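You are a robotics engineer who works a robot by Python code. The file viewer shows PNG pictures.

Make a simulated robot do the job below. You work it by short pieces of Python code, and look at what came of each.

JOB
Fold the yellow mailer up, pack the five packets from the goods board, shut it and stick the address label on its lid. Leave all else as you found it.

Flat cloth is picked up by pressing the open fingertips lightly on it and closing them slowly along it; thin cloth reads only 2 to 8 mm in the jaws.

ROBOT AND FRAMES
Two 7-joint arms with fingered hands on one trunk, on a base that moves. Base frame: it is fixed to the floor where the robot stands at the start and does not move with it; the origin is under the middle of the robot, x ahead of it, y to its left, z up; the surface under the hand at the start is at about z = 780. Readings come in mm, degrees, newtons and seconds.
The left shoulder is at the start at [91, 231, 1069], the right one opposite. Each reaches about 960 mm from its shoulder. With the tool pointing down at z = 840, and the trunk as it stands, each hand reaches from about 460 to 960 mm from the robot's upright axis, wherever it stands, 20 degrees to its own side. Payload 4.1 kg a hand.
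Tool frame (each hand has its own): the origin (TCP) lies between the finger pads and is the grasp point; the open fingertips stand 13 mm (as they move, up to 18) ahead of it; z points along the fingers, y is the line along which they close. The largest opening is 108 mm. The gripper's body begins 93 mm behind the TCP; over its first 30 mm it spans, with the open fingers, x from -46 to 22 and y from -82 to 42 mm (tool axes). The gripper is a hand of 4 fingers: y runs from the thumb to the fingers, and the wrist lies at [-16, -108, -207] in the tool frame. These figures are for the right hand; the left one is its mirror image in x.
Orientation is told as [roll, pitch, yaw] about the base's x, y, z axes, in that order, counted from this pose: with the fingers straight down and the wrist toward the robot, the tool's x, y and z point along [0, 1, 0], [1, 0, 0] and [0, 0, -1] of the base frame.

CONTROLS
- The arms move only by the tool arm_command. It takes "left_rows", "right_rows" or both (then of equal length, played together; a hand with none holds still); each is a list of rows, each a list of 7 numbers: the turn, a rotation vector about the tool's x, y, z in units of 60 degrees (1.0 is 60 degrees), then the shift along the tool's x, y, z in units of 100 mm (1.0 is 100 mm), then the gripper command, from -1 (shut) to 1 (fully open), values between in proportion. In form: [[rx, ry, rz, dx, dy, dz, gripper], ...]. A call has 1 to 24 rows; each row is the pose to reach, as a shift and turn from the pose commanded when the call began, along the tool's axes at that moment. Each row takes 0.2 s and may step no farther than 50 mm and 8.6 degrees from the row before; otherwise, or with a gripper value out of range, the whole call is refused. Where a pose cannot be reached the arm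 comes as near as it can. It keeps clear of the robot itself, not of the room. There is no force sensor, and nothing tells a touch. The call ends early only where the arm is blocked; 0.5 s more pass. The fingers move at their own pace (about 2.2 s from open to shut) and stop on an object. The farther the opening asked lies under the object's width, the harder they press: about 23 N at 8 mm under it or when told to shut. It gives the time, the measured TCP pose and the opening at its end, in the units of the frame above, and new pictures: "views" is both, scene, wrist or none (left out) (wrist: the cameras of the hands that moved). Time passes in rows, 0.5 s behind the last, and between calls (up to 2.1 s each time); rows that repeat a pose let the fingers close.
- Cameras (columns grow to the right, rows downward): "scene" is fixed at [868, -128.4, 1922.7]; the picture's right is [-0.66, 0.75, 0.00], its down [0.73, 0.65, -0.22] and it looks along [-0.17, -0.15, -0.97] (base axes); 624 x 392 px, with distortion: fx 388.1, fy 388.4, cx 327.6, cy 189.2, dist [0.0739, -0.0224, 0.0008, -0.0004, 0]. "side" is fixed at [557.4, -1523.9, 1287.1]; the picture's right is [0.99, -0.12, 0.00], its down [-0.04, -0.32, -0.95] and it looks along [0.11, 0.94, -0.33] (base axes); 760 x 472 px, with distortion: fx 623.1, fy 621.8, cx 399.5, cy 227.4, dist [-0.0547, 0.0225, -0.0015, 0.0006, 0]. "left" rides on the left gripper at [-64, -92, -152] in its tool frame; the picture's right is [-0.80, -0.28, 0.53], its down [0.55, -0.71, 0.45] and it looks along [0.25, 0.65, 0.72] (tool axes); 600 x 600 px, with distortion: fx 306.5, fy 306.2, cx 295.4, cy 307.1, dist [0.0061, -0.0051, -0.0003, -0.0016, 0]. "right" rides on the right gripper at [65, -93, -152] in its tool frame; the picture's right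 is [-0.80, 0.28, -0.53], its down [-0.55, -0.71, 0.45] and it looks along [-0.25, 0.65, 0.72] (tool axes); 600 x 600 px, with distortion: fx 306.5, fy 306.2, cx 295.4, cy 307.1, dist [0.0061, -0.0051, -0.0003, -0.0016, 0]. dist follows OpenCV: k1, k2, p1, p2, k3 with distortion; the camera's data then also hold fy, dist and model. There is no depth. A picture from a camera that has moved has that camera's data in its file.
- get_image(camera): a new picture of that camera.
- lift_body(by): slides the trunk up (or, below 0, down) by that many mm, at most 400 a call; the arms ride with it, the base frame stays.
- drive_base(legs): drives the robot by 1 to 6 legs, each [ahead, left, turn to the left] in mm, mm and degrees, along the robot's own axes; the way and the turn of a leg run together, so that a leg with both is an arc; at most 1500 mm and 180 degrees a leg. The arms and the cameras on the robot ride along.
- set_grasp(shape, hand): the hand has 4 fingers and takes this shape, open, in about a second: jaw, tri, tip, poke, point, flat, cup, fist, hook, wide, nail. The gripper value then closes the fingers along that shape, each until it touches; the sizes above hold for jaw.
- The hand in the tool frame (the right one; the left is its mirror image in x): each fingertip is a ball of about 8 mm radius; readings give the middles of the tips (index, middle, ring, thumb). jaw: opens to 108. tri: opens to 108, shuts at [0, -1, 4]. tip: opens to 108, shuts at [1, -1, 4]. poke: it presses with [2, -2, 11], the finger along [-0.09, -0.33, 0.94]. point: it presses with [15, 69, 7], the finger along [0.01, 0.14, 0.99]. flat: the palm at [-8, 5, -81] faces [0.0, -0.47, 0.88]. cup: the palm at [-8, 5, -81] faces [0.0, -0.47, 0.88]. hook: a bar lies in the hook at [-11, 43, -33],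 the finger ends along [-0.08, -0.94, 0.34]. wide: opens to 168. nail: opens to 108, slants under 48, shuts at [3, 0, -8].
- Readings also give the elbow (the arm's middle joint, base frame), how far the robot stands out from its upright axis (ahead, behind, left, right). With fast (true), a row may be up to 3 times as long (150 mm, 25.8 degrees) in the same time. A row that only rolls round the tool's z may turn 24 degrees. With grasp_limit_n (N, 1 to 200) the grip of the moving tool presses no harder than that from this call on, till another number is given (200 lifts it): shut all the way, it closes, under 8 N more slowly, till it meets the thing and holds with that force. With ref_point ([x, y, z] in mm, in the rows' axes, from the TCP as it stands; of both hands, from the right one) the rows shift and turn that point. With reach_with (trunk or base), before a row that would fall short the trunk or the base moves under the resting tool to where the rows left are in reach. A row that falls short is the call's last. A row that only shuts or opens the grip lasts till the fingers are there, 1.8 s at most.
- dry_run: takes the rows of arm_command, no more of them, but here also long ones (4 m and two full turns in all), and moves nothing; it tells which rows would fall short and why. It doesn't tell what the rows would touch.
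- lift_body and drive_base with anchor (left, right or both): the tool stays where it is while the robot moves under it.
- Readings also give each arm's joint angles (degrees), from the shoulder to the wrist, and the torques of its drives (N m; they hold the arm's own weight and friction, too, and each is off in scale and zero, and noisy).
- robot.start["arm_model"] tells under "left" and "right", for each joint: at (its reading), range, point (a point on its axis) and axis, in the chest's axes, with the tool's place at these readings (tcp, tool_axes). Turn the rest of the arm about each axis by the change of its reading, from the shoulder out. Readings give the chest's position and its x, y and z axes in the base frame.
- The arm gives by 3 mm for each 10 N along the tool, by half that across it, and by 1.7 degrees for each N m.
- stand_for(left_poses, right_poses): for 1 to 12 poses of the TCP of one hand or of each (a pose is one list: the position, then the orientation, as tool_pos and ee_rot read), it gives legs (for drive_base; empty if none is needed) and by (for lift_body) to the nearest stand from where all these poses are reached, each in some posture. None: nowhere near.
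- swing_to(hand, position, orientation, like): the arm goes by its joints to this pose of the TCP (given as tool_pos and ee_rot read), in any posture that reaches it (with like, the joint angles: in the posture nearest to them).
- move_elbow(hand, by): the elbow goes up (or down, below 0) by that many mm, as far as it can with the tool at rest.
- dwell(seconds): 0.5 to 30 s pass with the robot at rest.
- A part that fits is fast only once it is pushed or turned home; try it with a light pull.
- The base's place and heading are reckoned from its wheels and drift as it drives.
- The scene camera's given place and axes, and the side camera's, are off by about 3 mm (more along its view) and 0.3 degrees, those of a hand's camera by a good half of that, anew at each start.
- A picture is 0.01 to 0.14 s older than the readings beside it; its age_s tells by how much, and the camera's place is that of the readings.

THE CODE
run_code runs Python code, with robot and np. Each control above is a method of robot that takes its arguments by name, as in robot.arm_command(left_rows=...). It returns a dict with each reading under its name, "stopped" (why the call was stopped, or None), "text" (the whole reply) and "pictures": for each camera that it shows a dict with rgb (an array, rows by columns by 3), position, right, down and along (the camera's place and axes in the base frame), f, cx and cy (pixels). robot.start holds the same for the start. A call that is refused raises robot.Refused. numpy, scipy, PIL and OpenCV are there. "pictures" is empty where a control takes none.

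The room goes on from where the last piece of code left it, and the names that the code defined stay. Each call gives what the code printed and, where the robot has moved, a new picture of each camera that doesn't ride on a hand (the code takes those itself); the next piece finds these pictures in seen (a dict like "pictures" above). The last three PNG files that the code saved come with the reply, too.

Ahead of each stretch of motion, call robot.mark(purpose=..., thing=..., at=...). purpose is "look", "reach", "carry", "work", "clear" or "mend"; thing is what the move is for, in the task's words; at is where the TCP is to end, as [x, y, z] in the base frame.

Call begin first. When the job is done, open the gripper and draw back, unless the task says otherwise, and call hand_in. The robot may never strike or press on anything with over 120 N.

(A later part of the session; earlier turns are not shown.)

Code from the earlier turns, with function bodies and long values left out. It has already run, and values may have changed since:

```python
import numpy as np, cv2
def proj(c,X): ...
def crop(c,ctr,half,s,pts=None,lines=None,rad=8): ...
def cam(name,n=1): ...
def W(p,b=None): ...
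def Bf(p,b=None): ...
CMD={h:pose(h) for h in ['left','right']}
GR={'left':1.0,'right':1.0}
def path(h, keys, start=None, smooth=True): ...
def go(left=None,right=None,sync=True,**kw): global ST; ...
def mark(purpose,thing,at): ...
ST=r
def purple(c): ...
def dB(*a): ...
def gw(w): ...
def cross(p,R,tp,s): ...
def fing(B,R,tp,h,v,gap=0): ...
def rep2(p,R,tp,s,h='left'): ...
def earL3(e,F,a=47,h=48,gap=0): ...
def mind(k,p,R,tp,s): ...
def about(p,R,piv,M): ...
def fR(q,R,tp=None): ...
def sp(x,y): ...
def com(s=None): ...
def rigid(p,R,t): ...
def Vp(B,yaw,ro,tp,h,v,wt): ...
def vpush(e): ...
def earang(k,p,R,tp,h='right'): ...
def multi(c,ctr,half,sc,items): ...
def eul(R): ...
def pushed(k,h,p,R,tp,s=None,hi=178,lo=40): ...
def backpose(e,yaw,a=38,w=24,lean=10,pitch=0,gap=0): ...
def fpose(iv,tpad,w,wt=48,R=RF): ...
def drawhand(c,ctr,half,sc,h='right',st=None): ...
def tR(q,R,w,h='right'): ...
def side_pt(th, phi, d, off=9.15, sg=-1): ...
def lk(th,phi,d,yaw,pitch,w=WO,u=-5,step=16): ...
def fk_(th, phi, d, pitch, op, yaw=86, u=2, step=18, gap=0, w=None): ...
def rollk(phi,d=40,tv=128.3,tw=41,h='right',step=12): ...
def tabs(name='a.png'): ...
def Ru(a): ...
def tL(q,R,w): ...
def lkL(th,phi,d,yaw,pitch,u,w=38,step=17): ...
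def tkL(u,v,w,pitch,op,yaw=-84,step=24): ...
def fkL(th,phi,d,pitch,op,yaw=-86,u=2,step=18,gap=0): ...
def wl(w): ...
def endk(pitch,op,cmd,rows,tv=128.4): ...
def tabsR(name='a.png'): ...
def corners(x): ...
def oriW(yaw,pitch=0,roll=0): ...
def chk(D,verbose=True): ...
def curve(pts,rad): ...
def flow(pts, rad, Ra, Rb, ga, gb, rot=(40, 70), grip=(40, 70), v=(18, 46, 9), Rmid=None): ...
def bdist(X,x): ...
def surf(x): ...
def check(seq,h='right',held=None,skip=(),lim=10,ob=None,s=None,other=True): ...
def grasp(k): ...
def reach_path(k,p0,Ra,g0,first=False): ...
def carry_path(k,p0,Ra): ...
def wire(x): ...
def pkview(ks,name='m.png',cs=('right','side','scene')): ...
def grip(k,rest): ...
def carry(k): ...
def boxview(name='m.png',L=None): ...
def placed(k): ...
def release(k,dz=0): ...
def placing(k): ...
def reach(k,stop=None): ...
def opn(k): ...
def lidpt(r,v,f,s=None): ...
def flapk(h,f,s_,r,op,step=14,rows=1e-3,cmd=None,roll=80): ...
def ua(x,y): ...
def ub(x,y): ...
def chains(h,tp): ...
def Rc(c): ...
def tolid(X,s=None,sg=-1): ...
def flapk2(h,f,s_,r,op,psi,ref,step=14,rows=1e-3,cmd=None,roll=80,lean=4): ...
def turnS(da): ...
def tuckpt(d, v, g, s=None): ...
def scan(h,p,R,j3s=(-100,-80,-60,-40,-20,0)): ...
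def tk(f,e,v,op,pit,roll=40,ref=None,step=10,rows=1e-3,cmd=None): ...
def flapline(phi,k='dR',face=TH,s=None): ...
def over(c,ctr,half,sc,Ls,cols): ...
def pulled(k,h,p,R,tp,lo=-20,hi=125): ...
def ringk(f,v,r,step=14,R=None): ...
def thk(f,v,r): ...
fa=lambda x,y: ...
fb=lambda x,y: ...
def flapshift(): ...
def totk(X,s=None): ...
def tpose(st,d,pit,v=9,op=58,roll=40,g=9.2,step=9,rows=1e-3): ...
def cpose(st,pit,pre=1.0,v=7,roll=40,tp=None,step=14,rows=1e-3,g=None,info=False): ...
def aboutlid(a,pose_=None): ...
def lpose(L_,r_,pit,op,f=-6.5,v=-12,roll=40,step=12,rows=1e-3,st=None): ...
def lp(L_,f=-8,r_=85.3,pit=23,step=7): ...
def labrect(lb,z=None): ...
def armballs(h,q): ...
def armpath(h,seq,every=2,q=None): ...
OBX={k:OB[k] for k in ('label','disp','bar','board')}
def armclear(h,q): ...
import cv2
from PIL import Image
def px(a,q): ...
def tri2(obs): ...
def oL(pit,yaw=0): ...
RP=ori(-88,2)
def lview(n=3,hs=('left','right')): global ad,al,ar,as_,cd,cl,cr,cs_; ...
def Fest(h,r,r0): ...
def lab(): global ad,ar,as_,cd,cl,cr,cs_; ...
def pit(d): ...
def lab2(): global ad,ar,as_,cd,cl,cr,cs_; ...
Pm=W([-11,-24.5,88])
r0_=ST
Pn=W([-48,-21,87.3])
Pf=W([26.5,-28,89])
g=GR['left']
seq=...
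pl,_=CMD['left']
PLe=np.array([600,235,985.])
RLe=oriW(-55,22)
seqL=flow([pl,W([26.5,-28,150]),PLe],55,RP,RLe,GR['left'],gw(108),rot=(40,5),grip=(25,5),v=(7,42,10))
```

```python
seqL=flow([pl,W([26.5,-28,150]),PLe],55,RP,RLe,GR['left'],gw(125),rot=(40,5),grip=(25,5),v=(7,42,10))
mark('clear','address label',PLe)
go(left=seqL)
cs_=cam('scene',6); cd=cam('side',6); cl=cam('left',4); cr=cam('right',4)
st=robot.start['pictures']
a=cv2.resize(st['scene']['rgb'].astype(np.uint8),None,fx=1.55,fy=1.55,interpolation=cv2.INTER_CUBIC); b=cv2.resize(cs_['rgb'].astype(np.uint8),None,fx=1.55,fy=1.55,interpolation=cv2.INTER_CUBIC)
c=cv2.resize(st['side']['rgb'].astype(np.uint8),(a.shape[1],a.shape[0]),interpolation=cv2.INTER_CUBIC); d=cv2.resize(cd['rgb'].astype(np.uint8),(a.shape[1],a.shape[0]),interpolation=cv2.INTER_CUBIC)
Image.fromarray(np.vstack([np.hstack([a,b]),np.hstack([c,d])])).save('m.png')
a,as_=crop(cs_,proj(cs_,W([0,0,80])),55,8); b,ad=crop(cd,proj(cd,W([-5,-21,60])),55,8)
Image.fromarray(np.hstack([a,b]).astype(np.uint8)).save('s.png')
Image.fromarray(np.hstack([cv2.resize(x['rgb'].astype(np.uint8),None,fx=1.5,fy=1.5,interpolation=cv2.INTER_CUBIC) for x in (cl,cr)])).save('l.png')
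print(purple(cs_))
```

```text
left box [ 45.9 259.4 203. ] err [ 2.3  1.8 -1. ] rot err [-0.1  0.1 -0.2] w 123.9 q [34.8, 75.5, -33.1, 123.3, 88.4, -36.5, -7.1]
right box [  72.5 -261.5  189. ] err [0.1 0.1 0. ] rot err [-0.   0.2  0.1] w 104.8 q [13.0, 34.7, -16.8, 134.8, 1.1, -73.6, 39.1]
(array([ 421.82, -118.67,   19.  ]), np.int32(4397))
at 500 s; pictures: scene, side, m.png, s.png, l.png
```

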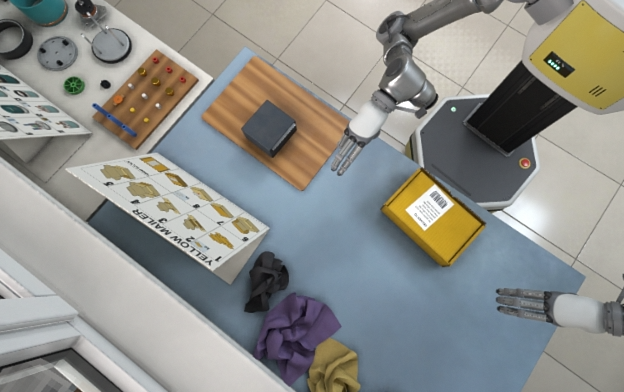

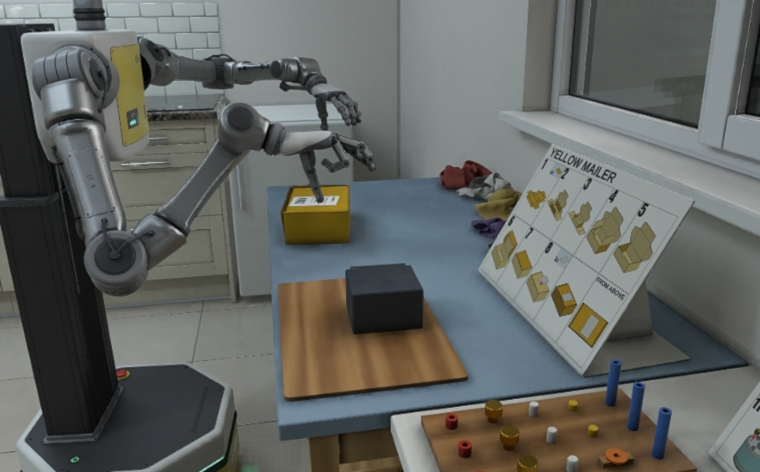

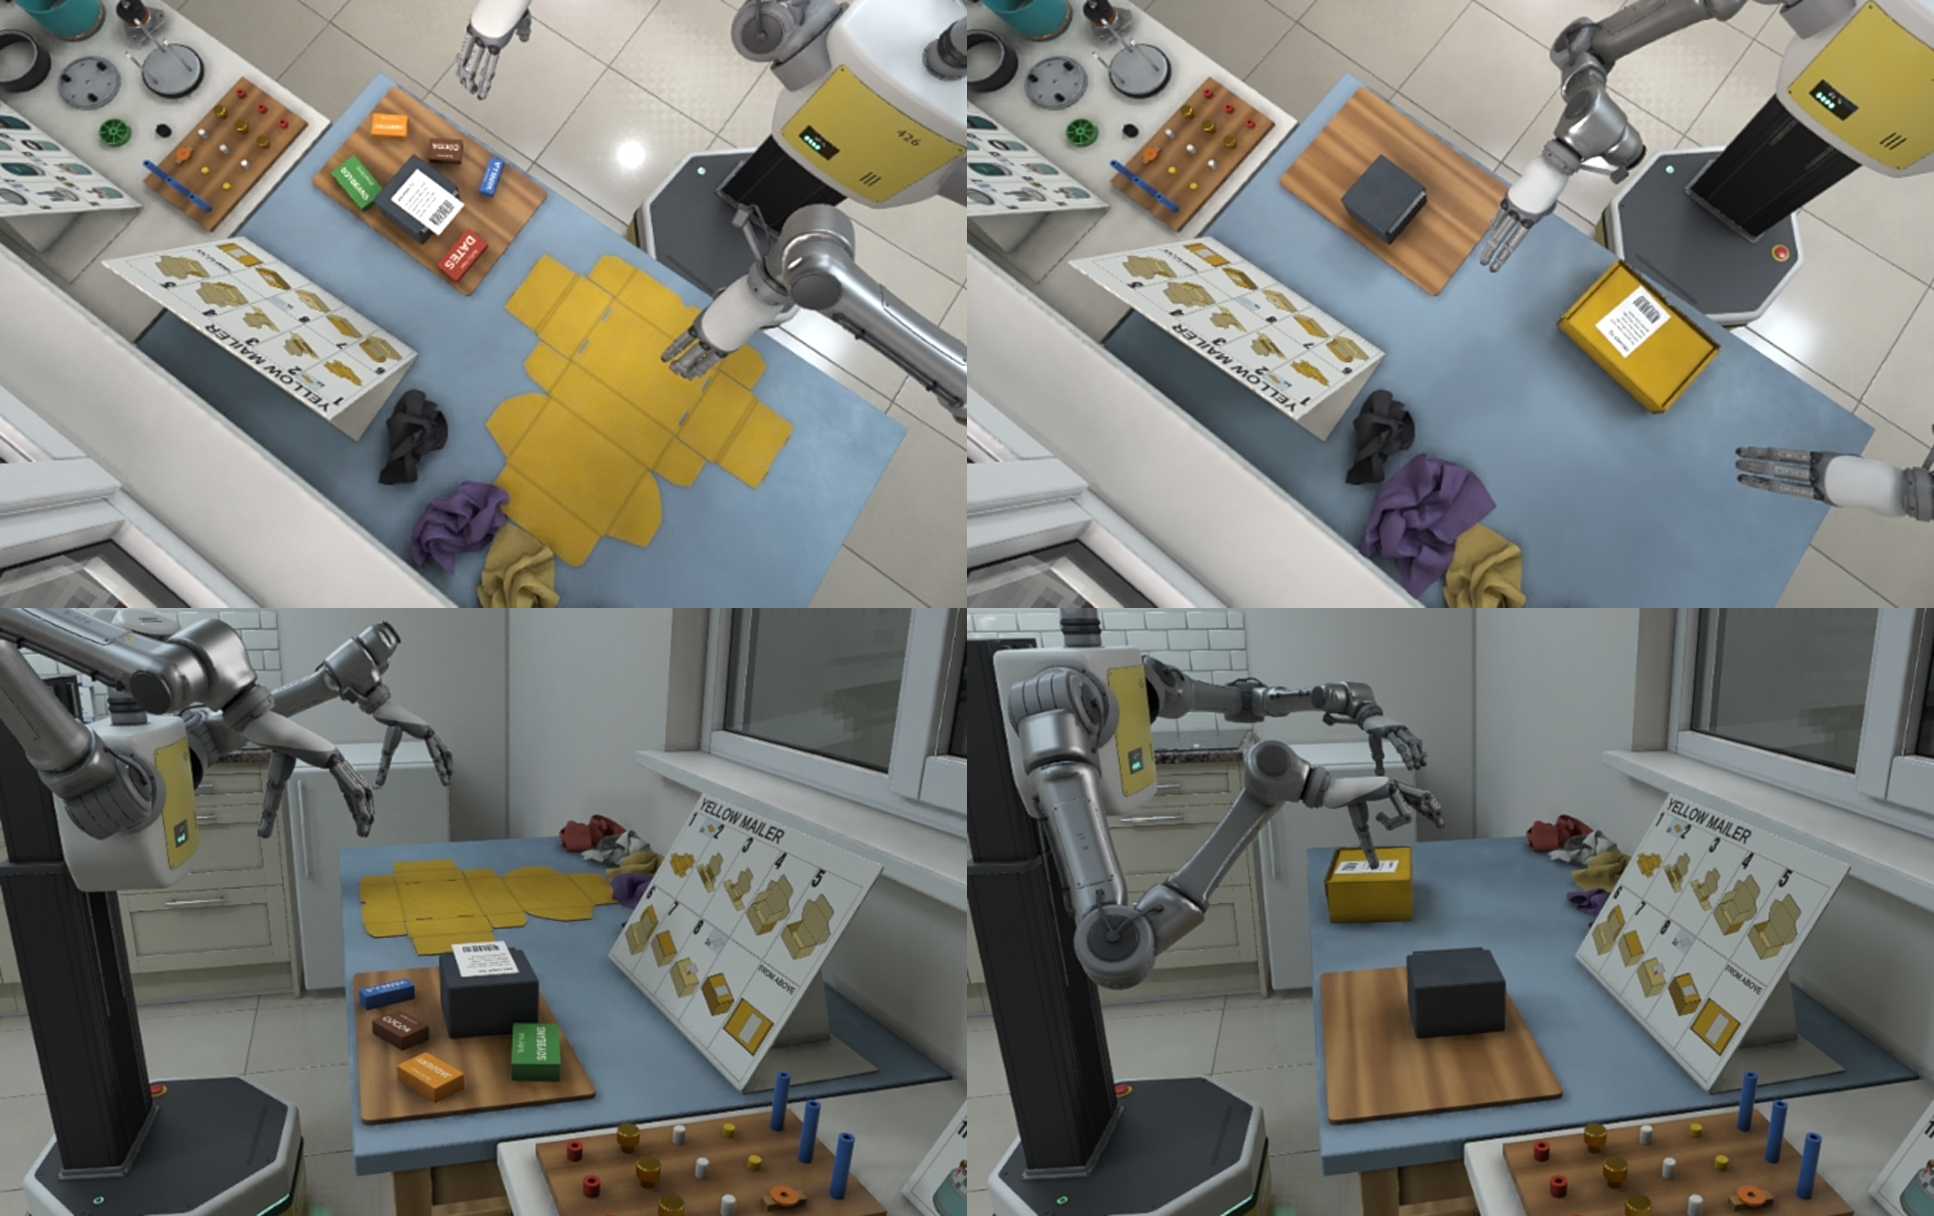

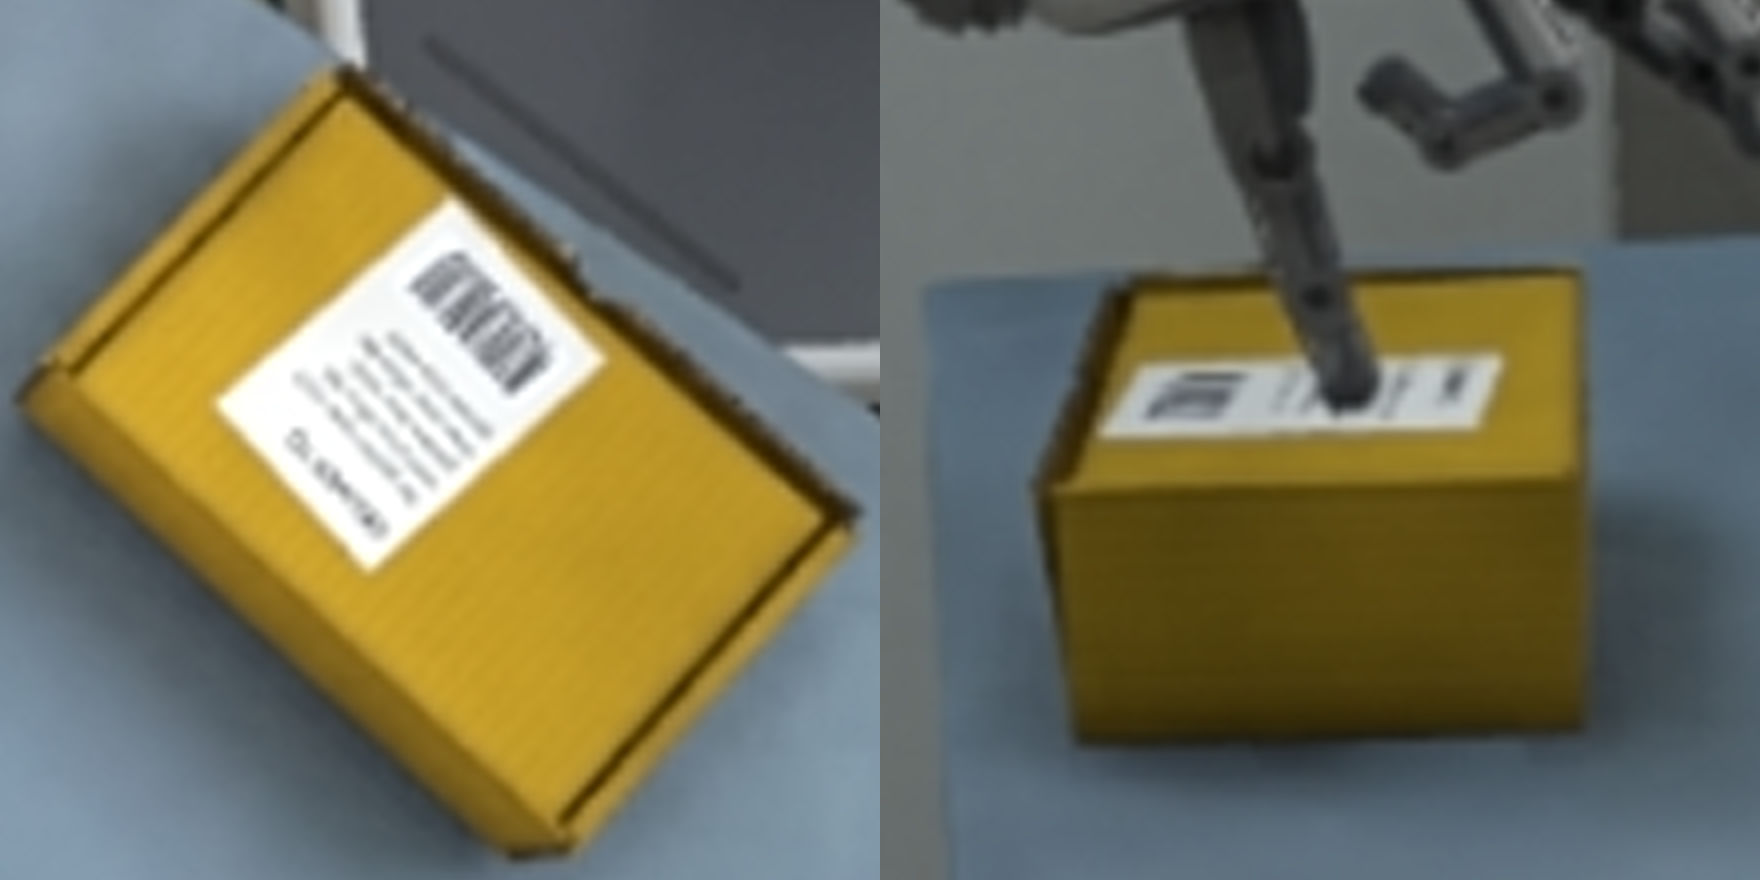

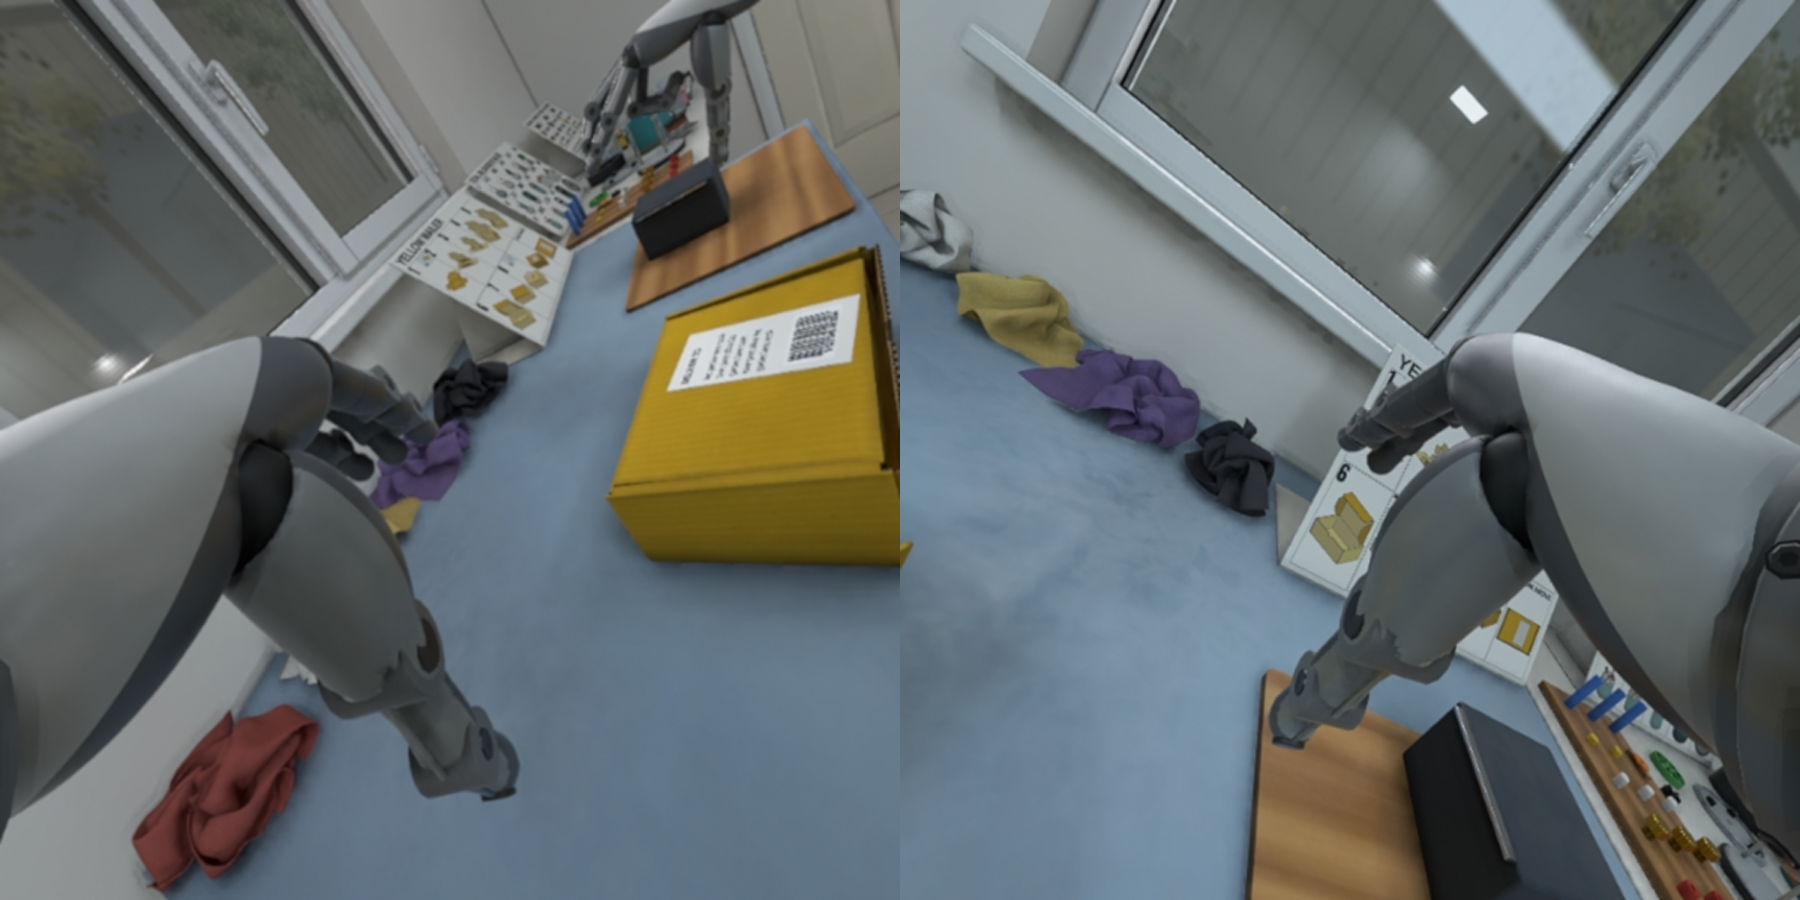

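Request:
hand_in()

```text
Handed in.
```

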